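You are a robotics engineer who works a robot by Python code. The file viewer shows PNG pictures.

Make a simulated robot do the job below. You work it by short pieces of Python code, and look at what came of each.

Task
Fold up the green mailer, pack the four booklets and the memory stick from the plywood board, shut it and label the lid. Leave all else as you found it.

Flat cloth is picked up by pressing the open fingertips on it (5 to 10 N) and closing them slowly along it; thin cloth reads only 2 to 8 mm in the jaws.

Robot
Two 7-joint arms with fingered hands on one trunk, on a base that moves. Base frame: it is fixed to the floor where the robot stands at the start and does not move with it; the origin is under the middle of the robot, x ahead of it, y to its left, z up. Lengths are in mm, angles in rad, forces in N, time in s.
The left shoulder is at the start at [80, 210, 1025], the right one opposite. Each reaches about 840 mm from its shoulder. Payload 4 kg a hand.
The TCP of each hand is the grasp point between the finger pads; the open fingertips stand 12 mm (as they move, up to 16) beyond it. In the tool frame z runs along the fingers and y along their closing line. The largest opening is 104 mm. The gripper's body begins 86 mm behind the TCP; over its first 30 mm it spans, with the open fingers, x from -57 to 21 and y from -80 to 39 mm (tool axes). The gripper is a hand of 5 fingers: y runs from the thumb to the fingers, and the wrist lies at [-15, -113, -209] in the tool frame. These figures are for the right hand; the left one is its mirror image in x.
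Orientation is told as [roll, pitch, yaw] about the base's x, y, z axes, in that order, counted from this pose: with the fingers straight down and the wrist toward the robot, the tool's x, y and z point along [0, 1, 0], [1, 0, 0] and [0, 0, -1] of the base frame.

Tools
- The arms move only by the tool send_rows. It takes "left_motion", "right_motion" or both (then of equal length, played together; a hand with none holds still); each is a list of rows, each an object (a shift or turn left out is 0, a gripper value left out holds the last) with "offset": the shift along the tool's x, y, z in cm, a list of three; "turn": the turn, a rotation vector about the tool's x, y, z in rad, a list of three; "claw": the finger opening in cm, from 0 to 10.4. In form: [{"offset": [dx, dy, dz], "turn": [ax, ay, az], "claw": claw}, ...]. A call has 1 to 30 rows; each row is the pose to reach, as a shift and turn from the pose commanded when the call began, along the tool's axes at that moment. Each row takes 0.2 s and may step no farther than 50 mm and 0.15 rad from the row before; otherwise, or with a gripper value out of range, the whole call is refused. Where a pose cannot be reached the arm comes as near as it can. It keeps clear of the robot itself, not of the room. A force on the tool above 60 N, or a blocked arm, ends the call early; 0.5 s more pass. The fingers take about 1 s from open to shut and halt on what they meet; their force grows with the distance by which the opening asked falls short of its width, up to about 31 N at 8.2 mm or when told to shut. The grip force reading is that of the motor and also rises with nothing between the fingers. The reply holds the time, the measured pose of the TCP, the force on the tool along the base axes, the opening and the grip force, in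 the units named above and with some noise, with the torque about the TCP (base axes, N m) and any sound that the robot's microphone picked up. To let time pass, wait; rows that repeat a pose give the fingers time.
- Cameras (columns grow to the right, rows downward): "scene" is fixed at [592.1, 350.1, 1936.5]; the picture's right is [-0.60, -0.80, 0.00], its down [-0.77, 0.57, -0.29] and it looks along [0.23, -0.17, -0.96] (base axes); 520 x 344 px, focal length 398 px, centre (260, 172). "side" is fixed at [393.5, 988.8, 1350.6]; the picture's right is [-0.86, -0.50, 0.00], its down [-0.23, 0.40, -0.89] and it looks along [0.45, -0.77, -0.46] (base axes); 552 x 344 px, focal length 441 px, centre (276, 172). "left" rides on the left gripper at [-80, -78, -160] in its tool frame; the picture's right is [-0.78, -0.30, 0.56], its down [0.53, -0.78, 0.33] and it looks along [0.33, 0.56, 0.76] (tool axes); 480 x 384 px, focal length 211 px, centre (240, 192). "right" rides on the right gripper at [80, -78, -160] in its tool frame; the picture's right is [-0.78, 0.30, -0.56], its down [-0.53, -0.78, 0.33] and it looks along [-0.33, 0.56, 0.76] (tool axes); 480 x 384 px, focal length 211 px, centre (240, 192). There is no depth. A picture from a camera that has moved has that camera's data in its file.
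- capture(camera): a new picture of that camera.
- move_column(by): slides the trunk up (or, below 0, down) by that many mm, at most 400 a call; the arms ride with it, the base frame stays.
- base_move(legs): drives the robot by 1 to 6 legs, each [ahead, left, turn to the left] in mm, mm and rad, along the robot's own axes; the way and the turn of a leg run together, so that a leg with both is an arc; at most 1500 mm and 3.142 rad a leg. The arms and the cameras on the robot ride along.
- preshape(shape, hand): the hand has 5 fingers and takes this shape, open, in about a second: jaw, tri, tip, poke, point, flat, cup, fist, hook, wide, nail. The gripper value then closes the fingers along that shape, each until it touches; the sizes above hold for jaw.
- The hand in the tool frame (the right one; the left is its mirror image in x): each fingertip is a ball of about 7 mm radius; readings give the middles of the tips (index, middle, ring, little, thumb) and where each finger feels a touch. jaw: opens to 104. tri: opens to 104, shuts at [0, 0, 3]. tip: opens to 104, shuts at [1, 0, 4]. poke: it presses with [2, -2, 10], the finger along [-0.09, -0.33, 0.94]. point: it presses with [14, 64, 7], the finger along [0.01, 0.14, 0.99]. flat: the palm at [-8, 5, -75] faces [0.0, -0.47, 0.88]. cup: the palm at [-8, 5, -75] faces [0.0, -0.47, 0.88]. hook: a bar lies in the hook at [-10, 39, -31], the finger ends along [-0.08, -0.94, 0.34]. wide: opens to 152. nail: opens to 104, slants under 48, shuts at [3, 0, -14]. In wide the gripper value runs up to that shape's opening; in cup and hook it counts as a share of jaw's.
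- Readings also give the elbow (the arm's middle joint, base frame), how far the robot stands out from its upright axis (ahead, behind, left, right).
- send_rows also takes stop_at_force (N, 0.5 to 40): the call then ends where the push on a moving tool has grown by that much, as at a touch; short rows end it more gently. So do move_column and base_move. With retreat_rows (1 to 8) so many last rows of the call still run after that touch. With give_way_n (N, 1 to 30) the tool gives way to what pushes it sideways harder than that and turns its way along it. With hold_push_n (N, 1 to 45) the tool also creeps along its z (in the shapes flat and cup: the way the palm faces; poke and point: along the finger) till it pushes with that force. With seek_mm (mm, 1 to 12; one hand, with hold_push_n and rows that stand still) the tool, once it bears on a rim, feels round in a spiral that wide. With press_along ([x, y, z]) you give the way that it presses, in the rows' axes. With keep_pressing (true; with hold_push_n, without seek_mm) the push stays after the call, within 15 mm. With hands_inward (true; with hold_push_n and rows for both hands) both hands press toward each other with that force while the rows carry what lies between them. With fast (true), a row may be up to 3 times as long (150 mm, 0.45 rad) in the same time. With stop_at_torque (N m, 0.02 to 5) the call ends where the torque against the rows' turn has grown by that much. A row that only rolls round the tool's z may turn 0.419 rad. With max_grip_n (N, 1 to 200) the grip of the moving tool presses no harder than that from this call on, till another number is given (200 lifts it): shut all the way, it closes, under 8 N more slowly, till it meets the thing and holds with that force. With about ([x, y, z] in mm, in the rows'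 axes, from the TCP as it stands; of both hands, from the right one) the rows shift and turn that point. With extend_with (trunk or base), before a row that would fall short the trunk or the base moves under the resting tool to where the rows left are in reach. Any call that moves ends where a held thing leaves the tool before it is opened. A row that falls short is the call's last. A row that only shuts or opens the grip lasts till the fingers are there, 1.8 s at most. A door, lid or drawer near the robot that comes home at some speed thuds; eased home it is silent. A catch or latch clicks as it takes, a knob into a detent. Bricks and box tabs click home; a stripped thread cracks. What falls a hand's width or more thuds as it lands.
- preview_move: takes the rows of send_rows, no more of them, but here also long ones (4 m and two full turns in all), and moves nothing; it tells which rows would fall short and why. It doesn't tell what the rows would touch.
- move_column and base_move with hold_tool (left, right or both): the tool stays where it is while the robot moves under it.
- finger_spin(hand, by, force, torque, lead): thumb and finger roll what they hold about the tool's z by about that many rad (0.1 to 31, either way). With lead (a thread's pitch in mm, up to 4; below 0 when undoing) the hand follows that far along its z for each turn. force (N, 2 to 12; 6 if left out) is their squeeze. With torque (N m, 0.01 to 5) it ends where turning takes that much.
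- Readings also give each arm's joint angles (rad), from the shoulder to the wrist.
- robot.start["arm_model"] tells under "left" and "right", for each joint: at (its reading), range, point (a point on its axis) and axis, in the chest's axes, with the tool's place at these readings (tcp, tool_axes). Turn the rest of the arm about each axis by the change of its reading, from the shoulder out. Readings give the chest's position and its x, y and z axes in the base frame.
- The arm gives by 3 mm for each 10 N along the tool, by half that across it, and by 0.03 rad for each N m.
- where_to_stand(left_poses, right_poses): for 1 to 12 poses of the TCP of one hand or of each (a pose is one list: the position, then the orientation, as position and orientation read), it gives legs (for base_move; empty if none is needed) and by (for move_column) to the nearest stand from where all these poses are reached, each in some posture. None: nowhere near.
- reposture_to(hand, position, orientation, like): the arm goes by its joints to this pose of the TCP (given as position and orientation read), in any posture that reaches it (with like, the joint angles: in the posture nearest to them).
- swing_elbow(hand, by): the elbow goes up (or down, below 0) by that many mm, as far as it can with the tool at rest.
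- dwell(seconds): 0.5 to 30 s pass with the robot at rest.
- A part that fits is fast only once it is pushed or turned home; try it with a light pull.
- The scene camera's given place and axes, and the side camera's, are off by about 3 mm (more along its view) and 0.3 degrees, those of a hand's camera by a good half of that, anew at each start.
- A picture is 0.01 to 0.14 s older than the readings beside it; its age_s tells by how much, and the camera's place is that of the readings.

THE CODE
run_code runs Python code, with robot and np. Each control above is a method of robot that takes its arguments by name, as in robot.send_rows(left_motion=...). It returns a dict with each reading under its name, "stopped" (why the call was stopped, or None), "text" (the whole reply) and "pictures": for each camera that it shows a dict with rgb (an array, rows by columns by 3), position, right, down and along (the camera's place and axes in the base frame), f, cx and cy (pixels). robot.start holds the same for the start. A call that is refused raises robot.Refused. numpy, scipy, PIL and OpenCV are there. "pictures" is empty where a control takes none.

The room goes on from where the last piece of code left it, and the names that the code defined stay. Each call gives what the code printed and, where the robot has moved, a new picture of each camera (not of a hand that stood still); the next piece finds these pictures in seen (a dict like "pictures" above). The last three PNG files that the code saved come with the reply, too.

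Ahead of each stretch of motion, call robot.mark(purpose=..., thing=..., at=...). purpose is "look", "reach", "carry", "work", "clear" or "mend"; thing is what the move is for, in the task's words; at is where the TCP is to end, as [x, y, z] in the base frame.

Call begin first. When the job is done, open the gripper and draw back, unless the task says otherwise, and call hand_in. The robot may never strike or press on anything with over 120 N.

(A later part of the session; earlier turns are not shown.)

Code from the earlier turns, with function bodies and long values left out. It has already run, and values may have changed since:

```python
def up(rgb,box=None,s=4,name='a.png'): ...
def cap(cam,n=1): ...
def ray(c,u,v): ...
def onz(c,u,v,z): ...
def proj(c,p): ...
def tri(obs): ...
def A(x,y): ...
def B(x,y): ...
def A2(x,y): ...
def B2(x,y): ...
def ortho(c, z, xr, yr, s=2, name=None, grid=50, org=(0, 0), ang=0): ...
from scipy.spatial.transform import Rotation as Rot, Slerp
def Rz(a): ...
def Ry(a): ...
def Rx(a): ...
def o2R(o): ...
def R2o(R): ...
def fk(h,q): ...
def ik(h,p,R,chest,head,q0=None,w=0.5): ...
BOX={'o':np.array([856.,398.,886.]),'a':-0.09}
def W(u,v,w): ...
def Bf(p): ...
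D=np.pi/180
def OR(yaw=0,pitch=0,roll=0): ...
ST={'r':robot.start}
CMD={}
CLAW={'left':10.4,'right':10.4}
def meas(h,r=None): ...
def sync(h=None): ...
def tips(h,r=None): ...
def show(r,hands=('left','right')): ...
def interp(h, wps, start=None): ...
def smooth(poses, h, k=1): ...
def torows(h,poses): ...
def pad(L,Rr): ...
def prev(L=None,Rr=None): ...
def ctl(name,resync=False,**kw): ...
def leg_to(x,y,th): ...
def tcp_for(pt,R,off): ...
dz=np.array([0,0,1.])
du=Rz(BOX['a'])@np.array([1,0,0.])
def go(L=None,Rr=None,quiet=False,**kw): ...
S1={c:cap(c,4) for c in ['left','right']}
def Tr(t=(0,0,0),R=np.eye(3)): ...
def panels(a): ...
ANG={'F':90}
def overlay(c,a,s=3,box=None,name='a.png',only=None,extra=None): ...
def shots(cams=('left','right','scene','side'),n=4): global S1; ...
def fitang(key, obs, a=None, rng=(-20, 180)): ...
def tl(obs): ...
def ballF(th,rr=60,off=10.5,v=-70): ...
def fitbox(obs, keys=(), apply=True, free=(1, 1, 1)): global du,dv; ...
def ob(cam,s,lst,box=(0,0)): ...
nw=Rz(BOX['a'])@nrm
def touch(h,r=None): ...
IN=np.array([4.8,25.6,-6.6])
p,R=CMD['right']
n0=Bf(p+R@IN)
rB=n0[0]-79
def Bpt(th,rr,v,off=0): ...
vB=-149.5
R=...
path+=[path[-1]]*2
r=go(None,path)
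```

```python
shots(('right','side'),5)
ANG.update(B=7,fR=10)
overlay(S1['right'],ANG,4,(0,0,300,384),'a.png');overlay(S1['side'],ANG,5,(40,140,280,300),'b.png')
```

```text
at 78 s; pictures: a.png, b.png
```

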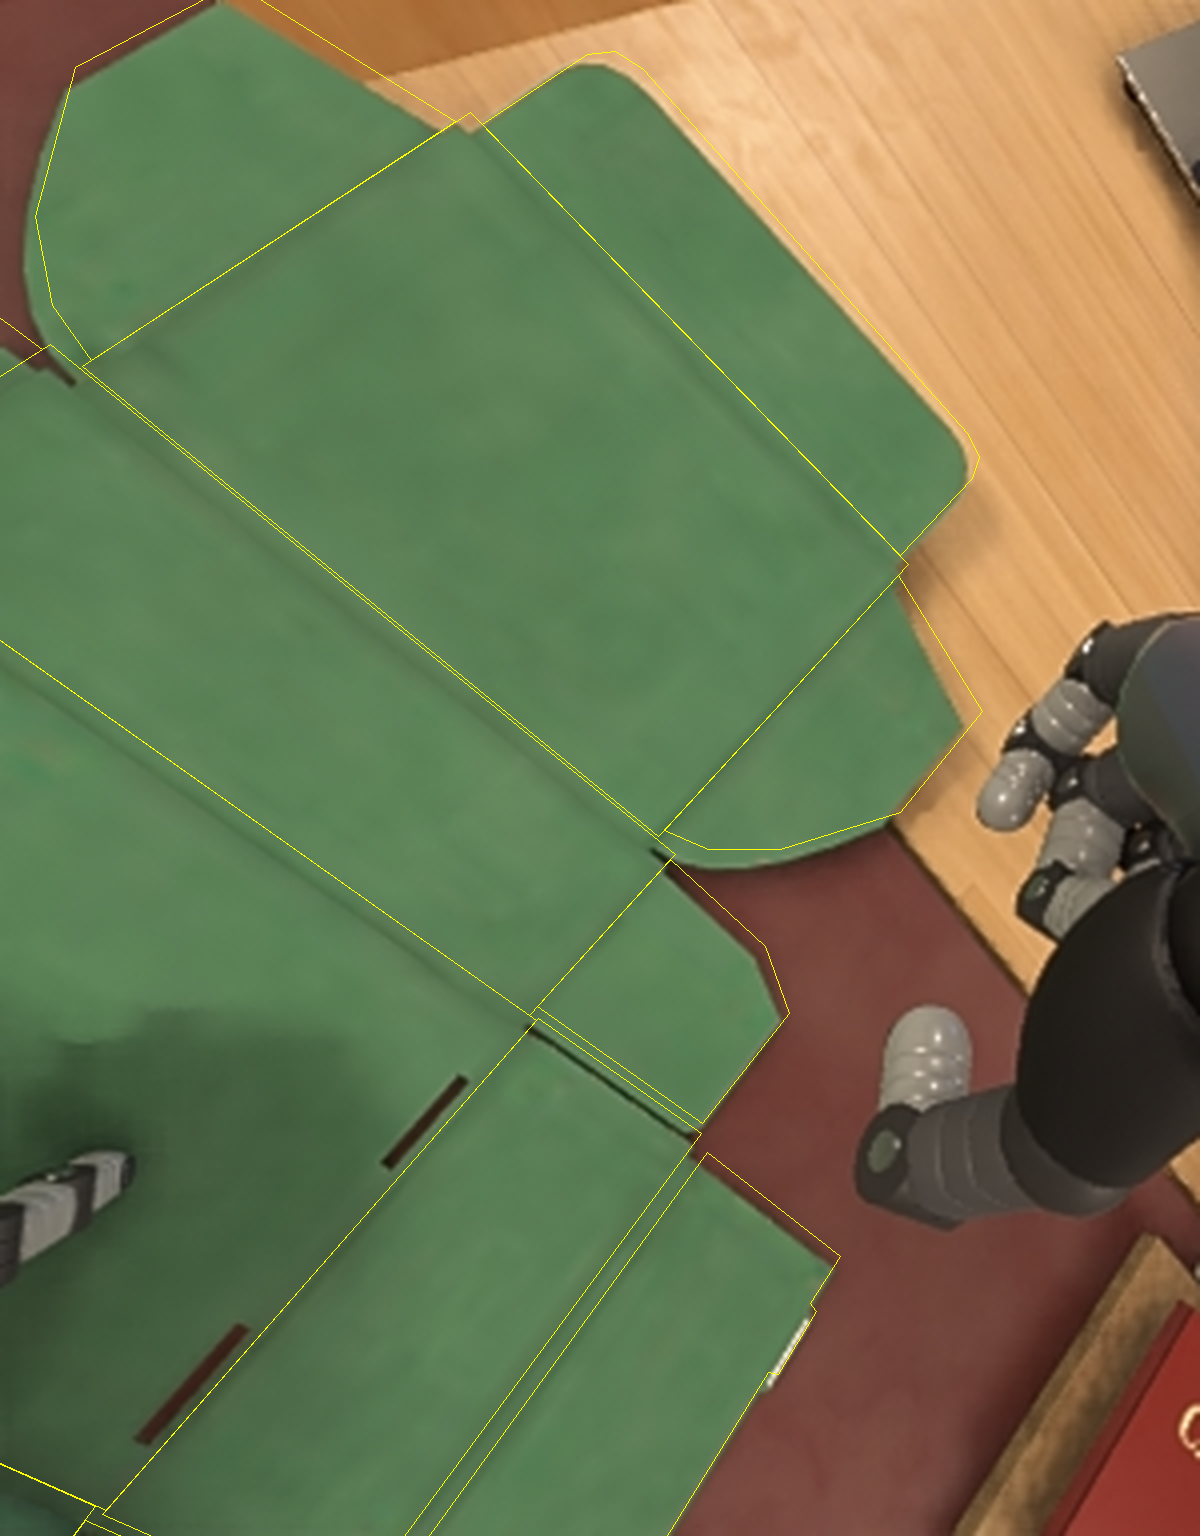

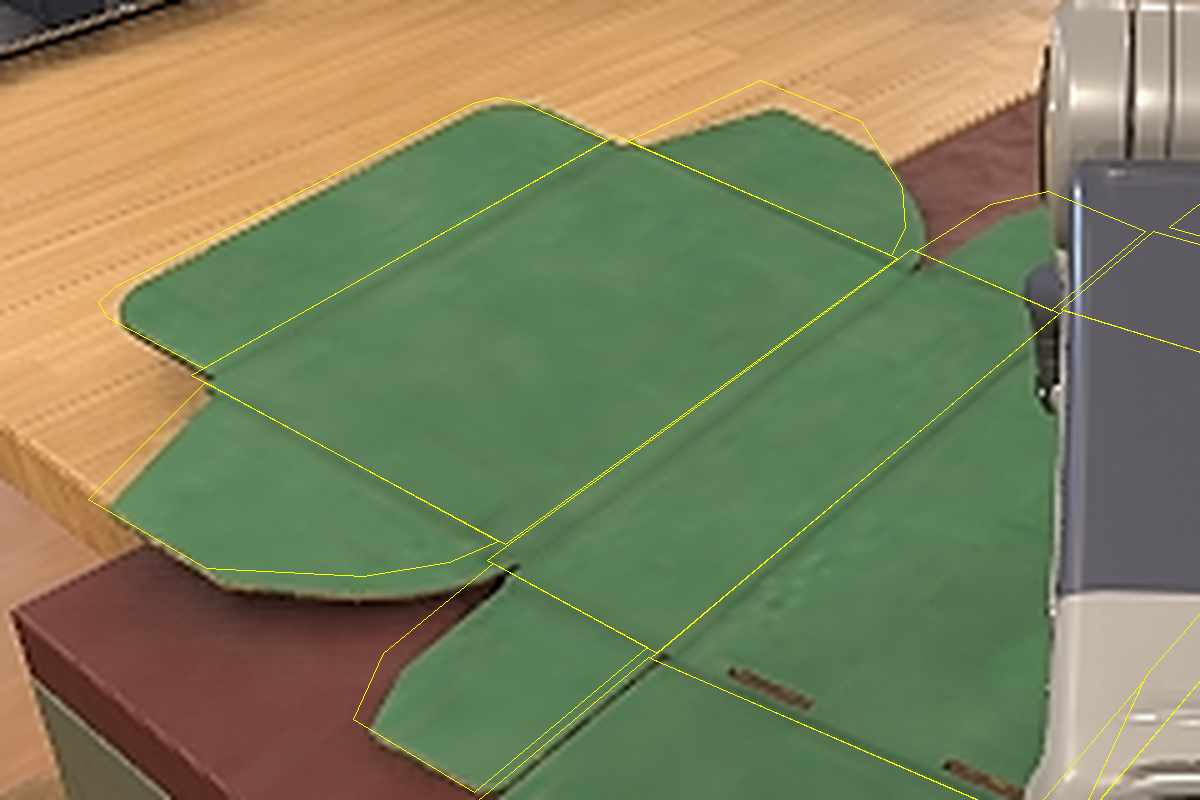

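```python
ANG.update(B=3,lid=7,fR=0)
obs=ob('right',4,[(530,1028,(80.5,-120,1.2)),(780,1020,('eBR',2)),(834,1268,('IR',10)),(963,727,('fR',4)),(890,822,('fR',3)),(654,851,('lid',0)),(74,383,('lid',3)),(222,2,('fL',4)),(897,577,('lid',1)),(464,130,('lid',2))])
obs+=ob('side',5,[(108,512,('fL',4)),(776,109,('fR',4)),(516,569,('lid',3)),(916,268,('lid',0)),(664,658,(80.5,120,1.2)),(371,733,('eBL',2))],(40,140))
fitbox(obs,('B','lid','fR','fL'))
print({k:panels(ANG)[k].round(0).tolist() for k in ('fR','fL','T')})
```

```text
shift [-5.3 -1.3  0.2] {'B': np.float64(3.1), 'lid': np.float64(3.6), 'fR': np.float64(2.6), 'fL': np.float64(1.6)} res [-1.3 -0.5  0.4  0.9  0.4  0.2  0.5 -0.4 -1.2  0.5 -1.  -0.7  0.6  0.8
  0.6 -0.3  0.3 -0.2 -0.6  0.4 -0.9  0.2 -1.  -0.2  0.9 -1.8 -1.6  0.5
  1.1 -0.5 -0.1  0. ]
{'fR': [[156.0, -111.0, 6.0], [161.0, -128.0, 7.0], [178.0, -149.0, 10.0], [220.0, -176.0, 16.0], [276.0, -176.0, 23.0], [298.0, -111.0, 22.0]], 'fL': [[156.0, 111.0, 6.0], [161.0, 128.0, 7.0], [178.0, 149.0, 9.0], [220.0, 176.0, 15.0], [276.0, 176.0, 22.0], [298.0, 111.0, 22.0]], 'T': [[305.0, -106.0, 23.0], [357.0, -106.0, 29.0], [367.0, -102.0, 31.0], [371.0, -92.0, 31.0], [371.0, 92.0, 31.0], [367.0, 102.0, 31.0], [357.0, 106.0, 29.0], [305.0, 106.0, 23.0]]}
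at 78 s; pictures: none, as the robot has not moved
```

```python
robot.mark(purpose='mend',thing='green mailer, lid and back wall',at=W(265,-145,3).tolist())
r=ctl('preshape',shape='hook',hand='right'); CLAW['right']=10.4
print(r['right_fingertips'],r['right_width'])
shots(('right','side','left'),3)
up(S1['right']['rgb'],(120,100,400,340),4,'a.png'); up(S1['side']['rgb'],(170,20,290,130),8,'b.png')
```

```text
t 80.0 stopped: None
  left box [-35.9 -15.   11. ] ypr [-55.2  -0.7  -0.3] F [-1.4  0.2 19.6] w 84.1 g 0.1 lag [ 2.7  0.5 -6.2]
  right box [ 159.5 -157.3  169. ] ypr [ 9.4 13.5  0. ] F [ 0.4 -0.2 -0.2] w 40.0 g 0.0 lag [ 1.1 -0.6  4.9]
  > left_still pressing with: 20
  > left_touch: [[-3.8, 54.7, 10.2], -, -, -, [1.0, -59.7, 9.0]]
[[8.5, 34.7, -14.7], [-10.5, 39.3, -8.0], [-28.1, 32.3, -15.1], [-46.5, 23.9, -29.8], [49.1, 47.6, -42.2]] 40.0
at 81 s; pictures: scene, right, side, a.png, b.png
```

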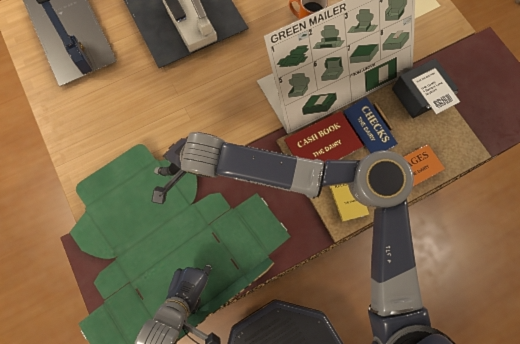

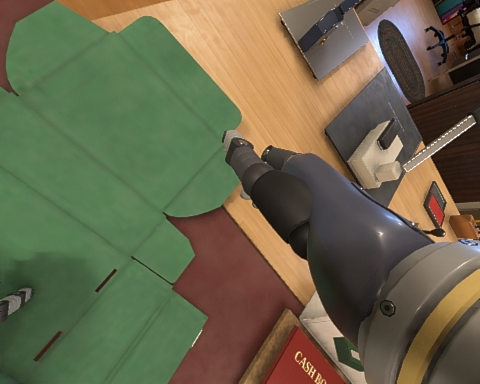

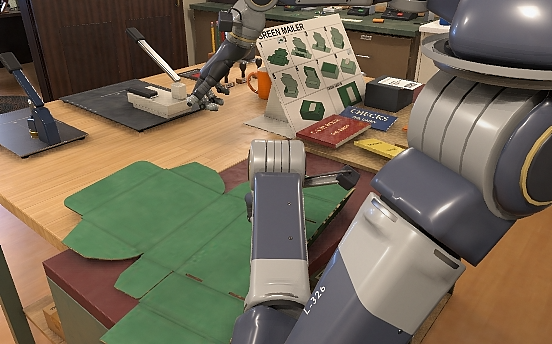

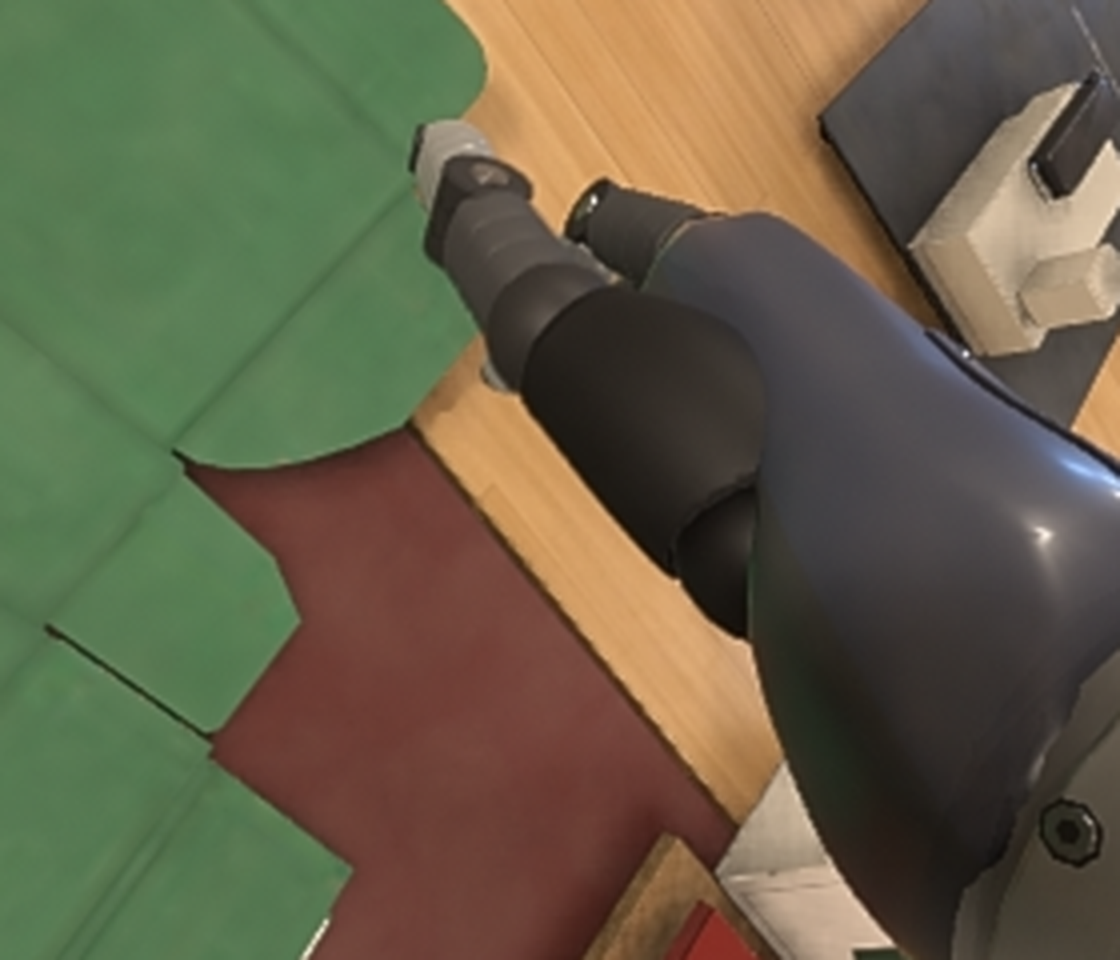

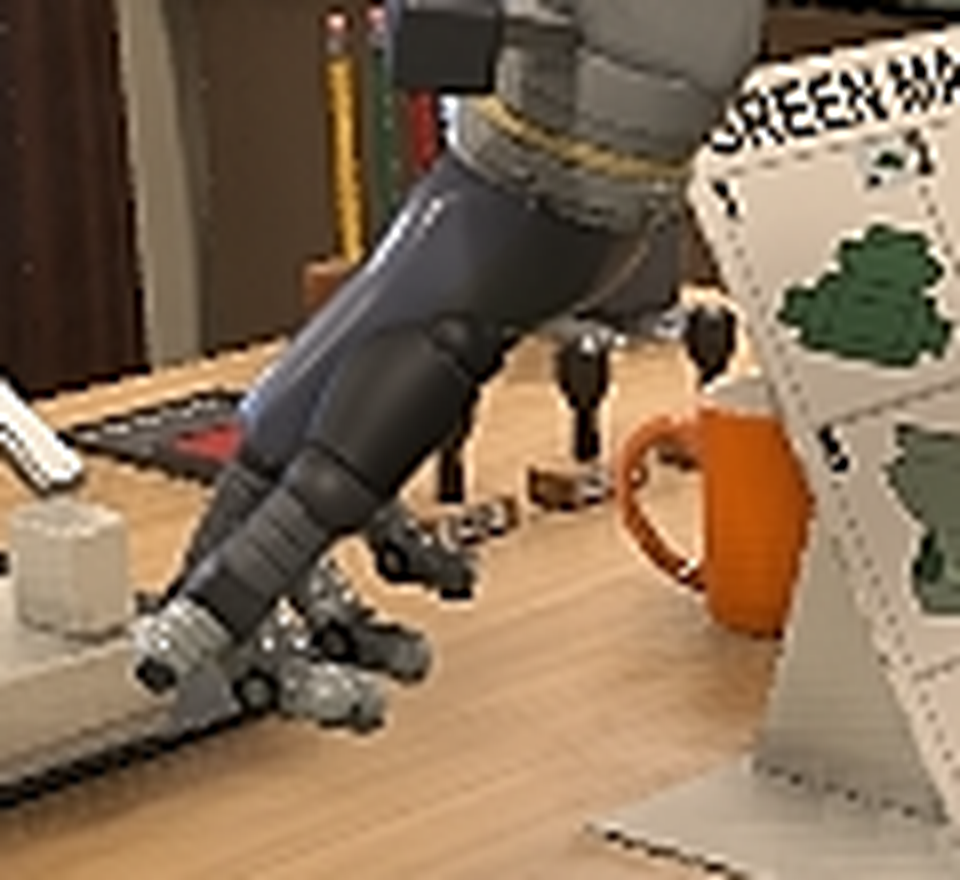

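```python
from scipy.optimize import brentq
def chain(M,T,Ls,bulge):
    M=np.array(M,float);T=np.array(T,float); d=T-M; n=np.linalg.norm(d); e1=d/n
    b=np.array(bulge,float); e2=b-e1*(b@e1); e2/=np.linalg.norm(e2)
    f=lambda a:abs(sum(L*np.exp(-1j*a*i) for i,L in enumerate(Ls)))-n
    a=0 if f(0)<=0 else brentq(f,0,1.9)
    z=np.cumsum([L*np.exp(-1j*a*i) for i,L in enumerate(Ls)]); z=z*np.exp(-1j*np.angle(z[-1]))*n/abs(z[-1])
    return [M]+[M+e1*q.real+e2*q.imag for q in z]
def jaw_tips(c):
    s=c/10.4; a=np.array([[6,7,4],[-11,7,4],[-27,8,0],[-42,10,-12],[0,-8,3.]]); b=np.array([[6,58.5,3],[-11,59,4],[-27.5,59.4,0],[-43,57,-19],[0,-58.7,2.]])
    return a+(b-a)*s
def nail_tips(c):
    c=c*10; z=np.interp(c,[0,50,55,70,104],[-14,-13.7,-8.5,-1,2.7])
    return np.array([[1,c/2+6.5,z],[-9.3,-3.9,-47.6],[-25.5,-7,-55.2],[-37.3,-8.2,-62.3],[1,-c/2-7.7,z-0.8]])
HOOK=np.array([[8.5,34.7,-14.7],[-10.5,39.3,-8.0],[-28.1,32.3,-15.1],[-46.5,23.9,-29.8],[49.1,47.6,-42.2]])
_hc={}
def hand_spheres(h,T):
    key=(h,tuple(np.round(T,0).ravel()))
    if key in _hc: return _hc[key]
    out=[]
    def capn(n,a,b,ra,rb=None):
        a=np.array(a,float);b=np.array(b,float); k=max(2,int(np.linalg.norm(b-a)/5)+1); rb=ra if rb is None else rb
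        for s in np.linspace(0,1,k): out.append((n,a+(b-a)*s,ra+(rb-ra)*s))
    MC=[(7,35,-84),(-10,35,-85),(-27,33,-84),(-43,26,-90)];LL=[(48,26,17.5),(50,26,17.5),(50,22,17.5),(45,22,17.5)]
    for i,n in enumerate(['idx','mid','ring','lit']):
        J=chain(MC[i],T[i],LL[i],(0,1,0.6))
        capn(n+'1',J[0],J[1],9,8);capn(n+'2',J[1],J[2],8,7.5);capn(n+'3',J[2],J[3],7.3,7)
        capn('palm',np.array(MC[i])+[0,-8,-4],(-15+(MC[i][0]+18)*0.6,-58,-132),13,17)
    J=chain((2,-31,-92),T[4],(48,30,23.5),(0.3,-1,0.2) if T[4][0]<25 else (1,-.5,0))
    capn('th1',J[0],J[1],17,13);capn('th2',J[1],J[2],10,9.5);capn('th3',J[2],J[3],8.7,8.2)
    capn('wrist',(-15,-70,-152),(-15,-113,-209),36,48)
    capn('cam',(86,-88,-173),(86,-88,-173),25);capn('cam',(80,-90,-173),(15,-85,-172),9)
    names=np.array([o[0] for o in out]);C=np.array([o[1] for o in out]);rr=np.array([o[2] for o in out])
    if h=='left': C=C*[-1,1,1]
    _hc[key]=(names,C,rr); return _hc[key]
def poly_dist(Pn,Q):
    n=np.cross(Q[1]-Q[0],Q[2]-Q[0]); 
    if np.linalg.norm(n)<1e-6: n=np.cross(Q[1]-Q[0],Q[3]-Q[0])
    n/=np.linalg.norm(n); e1=(Q[1]-Q[0])/np.linalg.norm(Q[1]-Q[0]); e2=np.cross(n,e1)
    X=np.c_[(Pn-Q[0])@e1,(Pn-Q[0])@e2]; hgt=(Pn-Q[0])@n; q=np.c_[(Q-Q[0])@e1,(Q-Q[0])@e2]
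    dmin=np.full(len(X),1e9); ins=np.zeros(len(X),bool)
    for i in range(len(q)):
        a,b=q[i],q[(i+1)%len(q)]; t=np.clip((X-a)@(b-a)/((b-a)@(b-a)),0,1)
        dmin=np.minimum(dmin,np.linalg.norm(X-a-t[:,None]*(b-a),axis=1))
        cond=((a[1]>X[:,1])!=(b[1]>X[:,1]))&(X[:,0]<(b[0]-a[0])*(X[:,1]-a[1])/(b[1]-a[1]+1e-12)+a[0]); ins^=cond
    return np.hypot(np.where(ins,0,dmin),hgt)-1.2
def hs_box(h,p,R,T):
    names,C,rr=hand_spheres(h,T); Pw=p+C@R.T
    return names,(Pw-BOX['o'])@Rz(BOX['a']),rr
def clear(h,p,R,T,a,lim=8,other=None,extra=None):
    names,Pb,rr=hs_box(h,p,R,T); res={}
    PP=panels(a); PP.update(extra or {})
    for k,Q in PP.items():
        d=poly_dist(Pb,Q)-rr
        for n in set(names[d<lim]): res[n+'/'+k]=round(float(d[names==n].min()))
    d=Pb[:,2]-rr
    for n in set(names[d<min(lim,3)]): res[n+'/table']=round(float(d[names==n].min()))
    if other is not None:
        n2,P2,r2=hs_box(*other); dd=np.linalg.norm(Pb[:,None]-P2[None],axis=2)-rr[:,None]-r2[None]
        i,j=np.unravel_index(dd.argmin(),dd.shape)
        if dd[i,j]<25: res[names[i]+'/other '+n2[j]]=round(float(dd[i,j]))
    return dict(sorted(res.items(),key=lambda x:x[1]))
LH=('left',*meas('left'),nail_tips(10))
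IH=HOOK[0]
def hookpose(th,rr,v,yaw,pitch,roll,off=8.5):
    R=OR(yaw,pitch,roll); return tcp_for(Bpt(th,rr,v,off),R,IH),R
print((OR(0,0,10)@np.array([-15,-113,-209.])))
for th,rr,v,y,pt,ro in [(5.5,194,-156,-45,0,-10),(10,192,-156,-45,0,-10),(18,190,-156,-40,0,0),(28,188,-154,-25,3,12),(40,186,-152,-10,5,22),(55,185,-152,0,8,25),(70,185,-152,0,10,25),(90,185,-152,0,12,25),(110,185,-152,0,15,25),(125,185,-152,0,20,25),(140,185,-152,0,25,25)]:
    p,R=hookpose(th,rr,v,y,pt,ro); a=dict(ANG,B=th-1.5,lid=2.5,fR=0)
    q,e,m=ik('right',p,R,np.array(ST['r']['chest position']),-0.1,np.array(ST['r']['right_joint angles']))
    print(th,clear('right',p,R,HOOK,a,other=LH if th<100 else None),'ik %.1f %.2f'%(e,m), {k:v for k,v in clear(*LH,a).items() if 'base' not in k and 'table' not in k})
```

```text
[-112.6  -52.   203.2]
5.5 {'ring3/fR': -4, 'mid2/fR': -2, 'mid3/fR': -2, 'idx3/fR': -2, 'idx2/fR': -1, 'mid3/table': 1, 'ring2/fR': 7} ik 1.3 0.00 {'th3/F': 2, 'th2/F': 4}
10 {'ring3/fR': -3, 'mid2/fR': -2, 'idx2/fR': -2, 'mid3/fR': -2, 'idx3/fR': -1, 'ring2/fR': 7, 'th3/fR': 8} ik 0.2 0.13 {'th3/F': 2, 'th2/F': 4}
18 {'idx2/fR': -2, 'ring3/fR': -2, 'mid2/fR': 0, 'idx3/fR': 0, 'mid3/fR': 1} ik 0.0 0.58 {'th3/F': 2, 'th2/F': 4}
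28 {'idx3/fR': 0, 'idx2/fR': 1, 'mid2/fR': 2, 'ring3/fR': 3, 'mid3/fR': 7, 'th3/fR': 7, 'mid1/fR': 8} ik 0.0 0.73 {'th3/F': 2, 'th2/F': 4}
40 {'idx3/fR': 0, 'idx2/fR': 5, 'th3/fR': 5, 'ring3/fR': 7} ik 0.0 0.87 {'th3/F': 2, 'th2/F': 4}
55 {'idx3/fR': 0, 'th3/fR': 3, 'th3/lid': 7, 'ring3/fR': 8} ik 0.0 0.83 {'th3/F': 2, 'th2/F': 4}
70 {'idx3/fR': 0, 'ring3/fR': 4, 'mid3/fR': 7, 'th3/fR': 8} ik 0.0 0.77 {'th3/F': 2, 'th2/F': 4}
90 {'idx3/fR': 0, 'mid3/fR': 2, 'ring3/fR': 2} ik 0.0 0.73 {'th3/F': 2, 'th2/F': 4}
110 {'mid3/fR': -4, 'idx3/fR': 0, 'ring3/fR': 1} ik 0.0 0.60 {'th3/F': 2, 'th2/F': 4}
125 {'mid3/fR': -8, 'idx3/fR': 0, 'ring3/fR': 2, 'ring2/fR': 5, 'mid2/fR': 6} ik 0.0 0.50 {'wrist/T': -38, 'wrist/lid': -20, 'palm/lid': -14, 'lit1/lid': -9, 'ring1/lid': -2, 'th3/F': 2, 'th2/F': 4, 'wrist/fL': 5, 'mid1/lid': 8}
140 {'mid3/fR': -8, 'mid2/fR': -1, 'idx3/fR': 0, 'ring3/fR': 2, 'ring2/fR': 3, 'idx2/fR': 8} ik 0.0 0.42 {'cam/T': -15, 'mid1/lid': -9, 'th1/lid': -9, 'idx1/lid': -9, 'palm/lid': -8, 'ring1/lid': -8, 'lit1/lid': -7, 'lit3/lid': -5, 'wrist/lid': -5, 'lit2/lid': -3, 'wrist/T': -2, 'th3/F': 2, 'th2/F': 4, 'ring3/lid': 6}
at 81 s; pictures: none, as the robot has not moved
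```

```python
Re=OR(-25,-2,-8)
def ipose(u,v,w,R): return tcp_for(W(u,v,w),R,IH)
for u in (294,280,268):
    print(u,clear('right',ipose(u,-159,12.5,Re),Re,HOOK,ANG), ik('right',ipose(u,-159,12.5,Re),Re,np.array(ST['r']['chest position']),-0.1,np.array(ST['r']['right_joint angles']))[1:])
Rr=smooth(interp('right',[(ipose(280,-159,90,Re),Re,10.4,4),(ipose(295,-159,40,Re),Re,10.4,2),(ipose(295,-159,20,Re),Re,10.4,2)]),'right')
prev(None,Rr+[(ipose(295,-159,12,Re),Re,10.4)])
```

```text
294 {'mid3/table': 2, 'idx3/fR': 7, 'ring3/fR': 7} (np.float64(0.012026806513364904), np.float64(0.49295515385877486))
280 {'idx3/fR': 1, 'mid3/table': 2, 'mid3/fR': 4, 'idx2/fR': 7, 'ring3/fR': 7, 'mid2/fR': 8} (np.float64(0.018637442693698977), np.float64(0.6150731056183927))
268 {'idx2/fR': -4, 'idx3/fR': -2, 'mid2/fR': 0, 'mid3/fR': 1, 'mid3/table': 2, 'th3/fR': 3, 'ring3/fR': 7} (np.float64(0.0053922266516530865), np.float64(0.6947994005120404))
every row is in reach
right fingertips at the last pose, as now bent (base frame): [[1028.0, 315.0, 891.0], [1023.0, 295.0, 888.0], [1011.0, 283.0, 896.0], [995.0, 274.0, 913.0], [1060.0, 350.0, 912.0]]
at 83 s; pictures: scene, side
```

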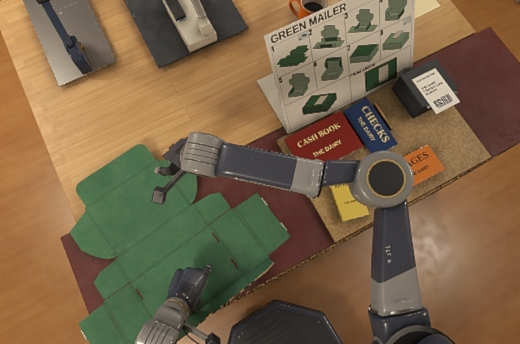

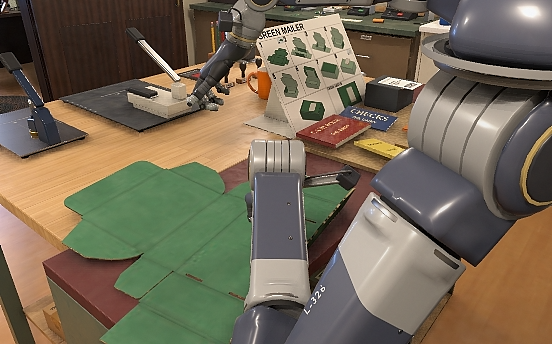

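```python
Rr+=interp('right',[(ipose(295,-159,14,Re),Re,10.4,2),(None,None,None,1)],start=Rr[-1][:2])
r=go(None,Rr); print([Bf(t) for t in tips('right')])
```

```text
Traceback (most recent call last):
  File "code44", line 3, in <module>
    r=go(None,Rr); print([Bf(t) for t in tips('right')])
  File "code21", line 7, in go
    r=robot.send_rows(**kw); ST['r']=r
Refused: row 1 steps farther than a row can; nothing moved
at 85 s; pictures: scene, side
```

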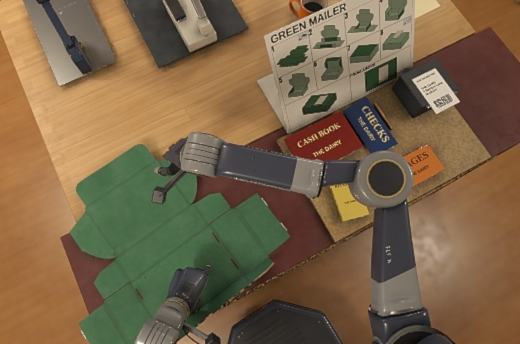

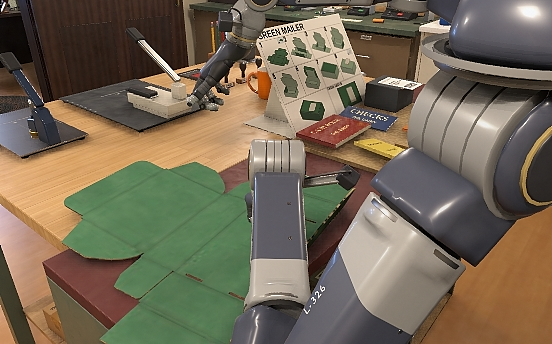

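```python
_interp=interp
def interp(h,wps,start=None):
    p0,Ra=start or CMD[h]; c0=CLAW[h]; out=[]
    for p,R,c,n in wps:
        p=p0 if p is None else np.array(p,float); R=Ra if R is None else R; c=c0 if c is None else c
        rv=Rot.from_matrix(Ra.T@R).as_rotvec()
        n=max(n,int(np.ceil(np.linalg.norm(rv)/0.145)),int(np.ceil(np.linalg.norm(p-p0)/47)))
        for i in range(1,n+1):
            s=i/n; out.append((p0+(p-p0)*s,Ra@Rot.from_rotvec(rv*s).as_matrix(),c0+(c-c0)*s))
        p0,Ra,c0=p,R,c
    return out
def sync2(h,n=4):
    ps=[];Rs=[]
    for i in range(n):
        rr=robot.capture(camera=h)
        if h+'_position' not in rr: rr=ST['r']
        p,R=meas(h,rr); ps.append(p);Rs.append(R)
    CMD[h]=(np.mean(ps,0),Rot.from_matrix(np.array(Rs)).mean().as_matrix()); return np.std(ps,0)
print(sync2('right'))
Rr=smooth(interp('right',[(ipose(280,-159,90,Re),Re,10.4,4),(ipose(295,-159,40,Re),Re,10.4,2),(ipose(295,-159,22,Re),Re,10.4,2),(ipose(295,-159,16,Re),Re,10.4,2),(None,None,None,1)]),'right')
r=go(None,Rr); print([Bf(t) for t in tips('right')])
```

```text
[0. 0. 0.]
t 89.6 stopped: None
  right box [ 258.9 -155.     0.8] ypr [-24.7  -1.9  -8.1] F [-0.1  0.  -0.9] w 39.8 g 0.2 lag [0.6 0.9 0.6]
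  > left_still pressing with: 20
  > left_touch: [[-3.1, 55.3, 9.5], -, -, -, [0.3, -61.2, 8.4]]
  > right joints allow a turn about the tool's z of: [0.349, -1.396]
[array([ 292.6, -159.6,   16.9]), array([ 289. , -179.9,   13.8]), array([ 275.5, -190.4,   21.7]), array([ 260.5, -200.4,   38.7]), array([ 324.9, -124.6,   36.8])]
at 90 s; pictures: scene, right, side
```

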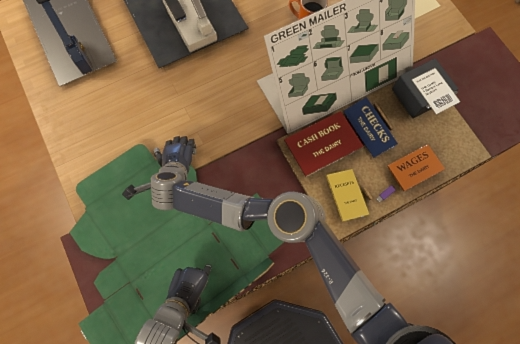

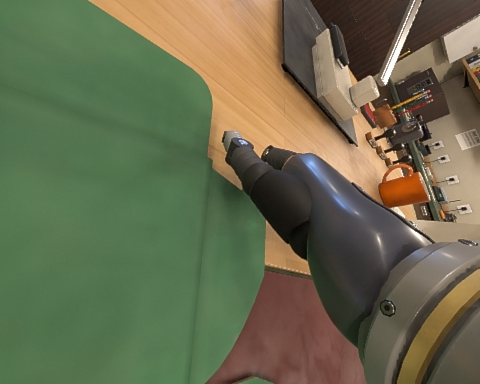

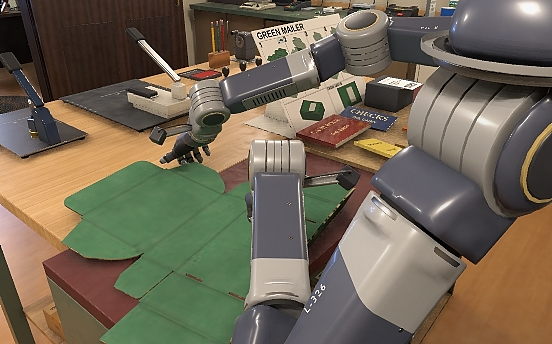

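```python
p,R=CMD['right']
r=go(None,interp('right',[(p-dz*5-du*2,R,None,1),(p-dz*5-du*21,R,None,4)]),stop_at_force=3.5); print([Bf(t) for t in tips('right')])
shots(('side',),3); up(S1['side']['rgb'],(130,100,260,210),8,'b.png')
```

```text
t 93.1 stopped: None
  right box [ 238.8 -153.9   -2.9] ypr [-24.7  -1.9  -8.1] F [ 0.7 -1.   0.6] w 39.8 g 0.0 lag [-0.2 -0.1 -0.7]
  > left_still pressing with: 20
  > left_touch: [[-2.7, 55.8, 10.5], -, -, -, [1.2, -60.4, 9.0]]
  > right_touch: [[8.3, 43.8, -26.8], -, -, -, -]
  > right joints allow a turn about the tool's z of: [0.524, -1.571]
[array([ 272.4, -158.6,   13.2]), array([ 268.8, -178.8,   10.1]), array([ 255.3, -189.4,   18. ]), array([ 240.3, -199.3,   35. ]), array([ 304.7, -123.5,   33.1])]
at 93 s; pictures: scene, right, side, b.png
```

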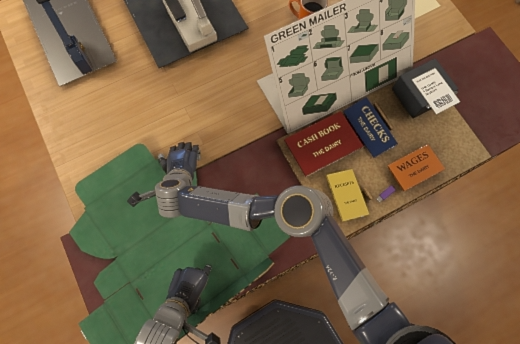

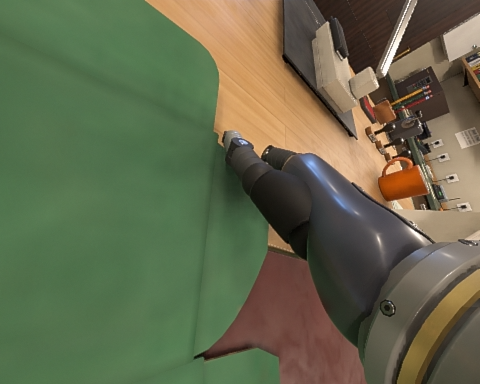

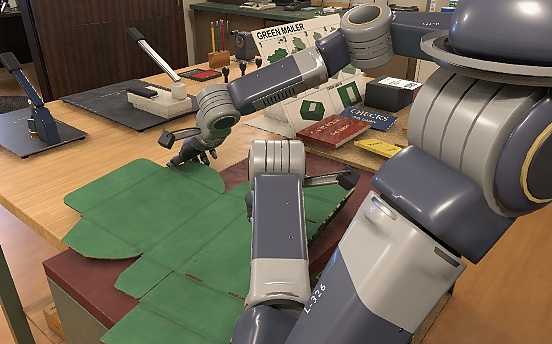

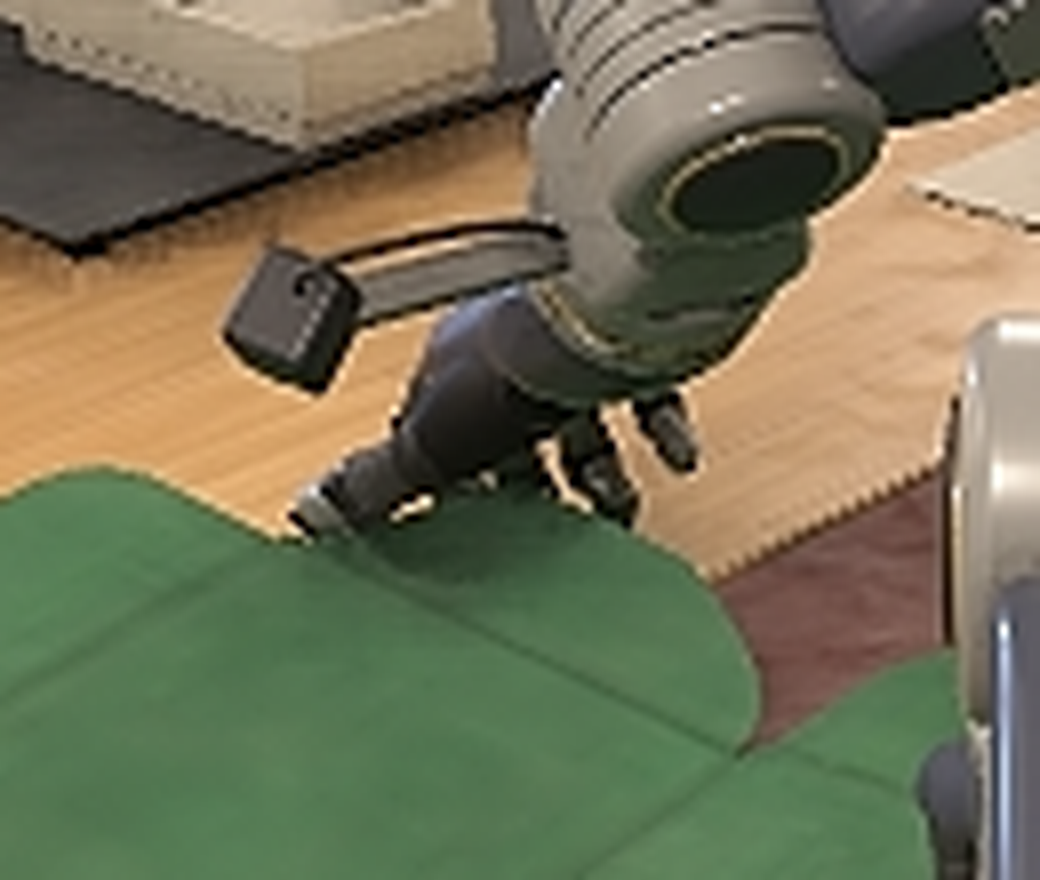

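```python
robot.mark(purpose='work',thing='green mailer, back wall',at=hookpose(85,185,-152,0,12,25)[0].tolist())
K=np.array([(6,193.5,-158.5,-25,-2,-8),(12,191,-158,-25,0,-6),(20,189,-156,-22,2,3),(30,187,-154,-16,4,14),(42,186,-152,-8,6,22),(55,185,-152,0,8,25),(70,185,-152,0,10,25),(90,185,-152,0,12,25),(110,185,-152,0,15,25),(125,185,-152,0,20,25),(145,185,-152,0,25,25)],float)
def hp(th): return hookpose(th,*[np.interp(th,K[:,0],K[:,i]) for i in range(1,6)])+(10.4,)
path=[hp(t) for t in (8,11,15,19,23,27,31,36,41,46,50)]
prev(None,path)
r=go(None,path+[path[-1]]*1); print([Bf(t) for t in tips('right')])
shots(('side',),2); ANG.update(B=48,lid=3,fR=0,fL=0); overlay(S1['side'],ANG,3,(40,40,340,320),'a.png')
```

```text
every row is in reach
right fingertips at the last pose, as now bent (base frame): [[938.0, 320.0, 1021.0], [940.0, 305.0, 1007.0], [933.0, 287.0, 1007.0], [923.0, 265.0, 1014.0], [959.0, 347.0, 1059.0]]
t 96.3 stopped: None
  right box [ 167.2 -150.8  127.8] ypr [-2.7  7.7 23.9] F [ 1.2  0.2 -1.1] w 39.8 g 0.1 lag [ 0.9 -1.1 -2.4]
  > left_still pressing with: 20
  > left_touch: [[-3.1, 55.2, 10.0], -, -, -, [0.9, -59.8, 8.6]]
  > right_touch: [[9.6, 28.2, -18.8], -, -, -, -]
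  > right joints allow a turn about the tool's z of: [1.745, -1.745]
[array([ 202.4, -152.6,  142.2]), array([ 204.8, -167.4,  127.2]), array([ 196.3, -184.2,  127.1]), array([ 187.3, -206. ,  134.8]), array([ 224.6, -125.6,  178.2])]
at 96 s; pictures: scene, right, side, a.png
```

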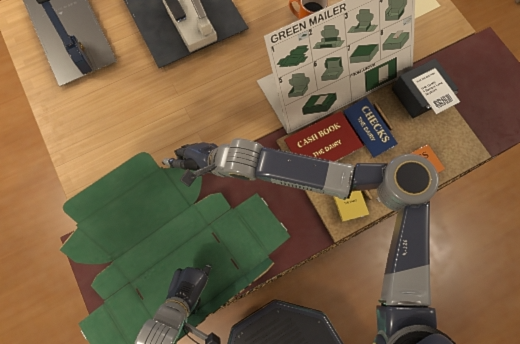

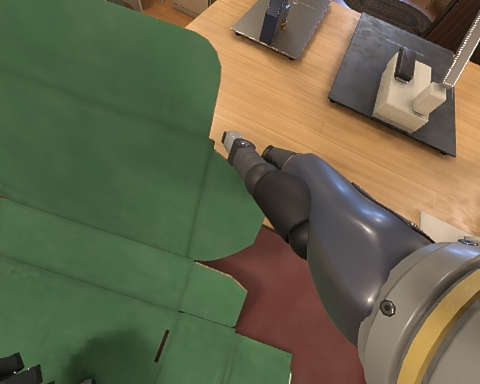

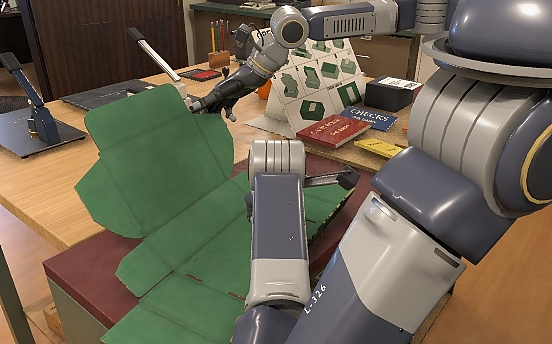

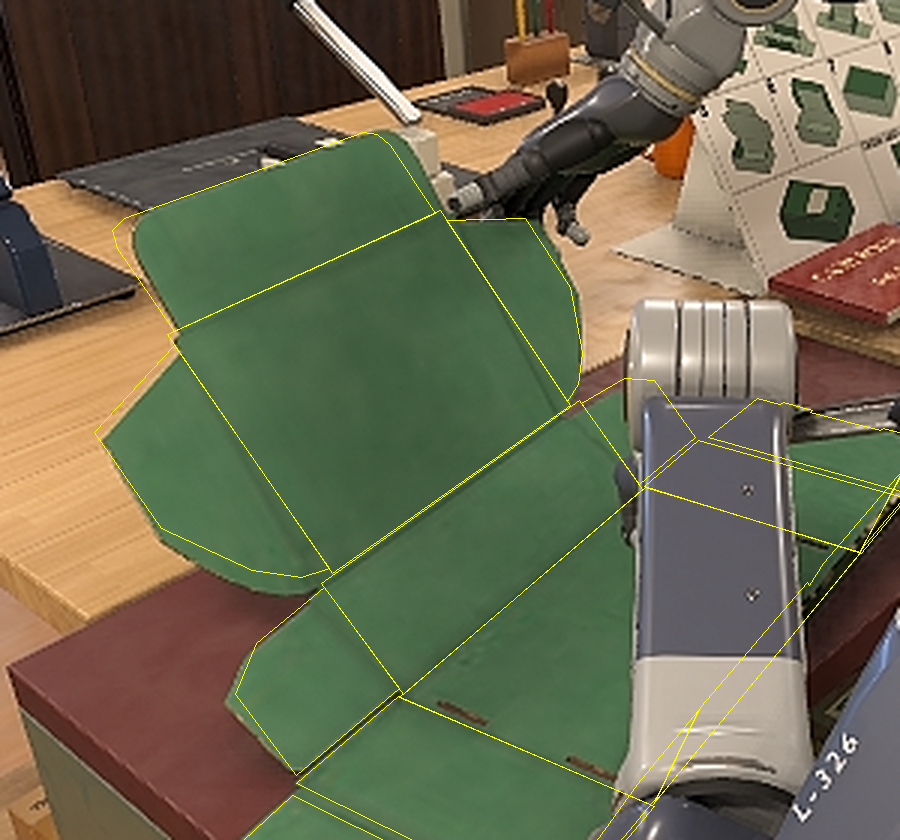

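```python
shots(('side','right'),4); ANG.update(B=40,lid=17)
overlay(S1['side'],ANG,5,(50,70,270,320),'a.png');overlay(S1['right'],ANG,4,(0,0,320,384),'b.png')
```

```text
at 99 s; pictures: a.png, b.png
```

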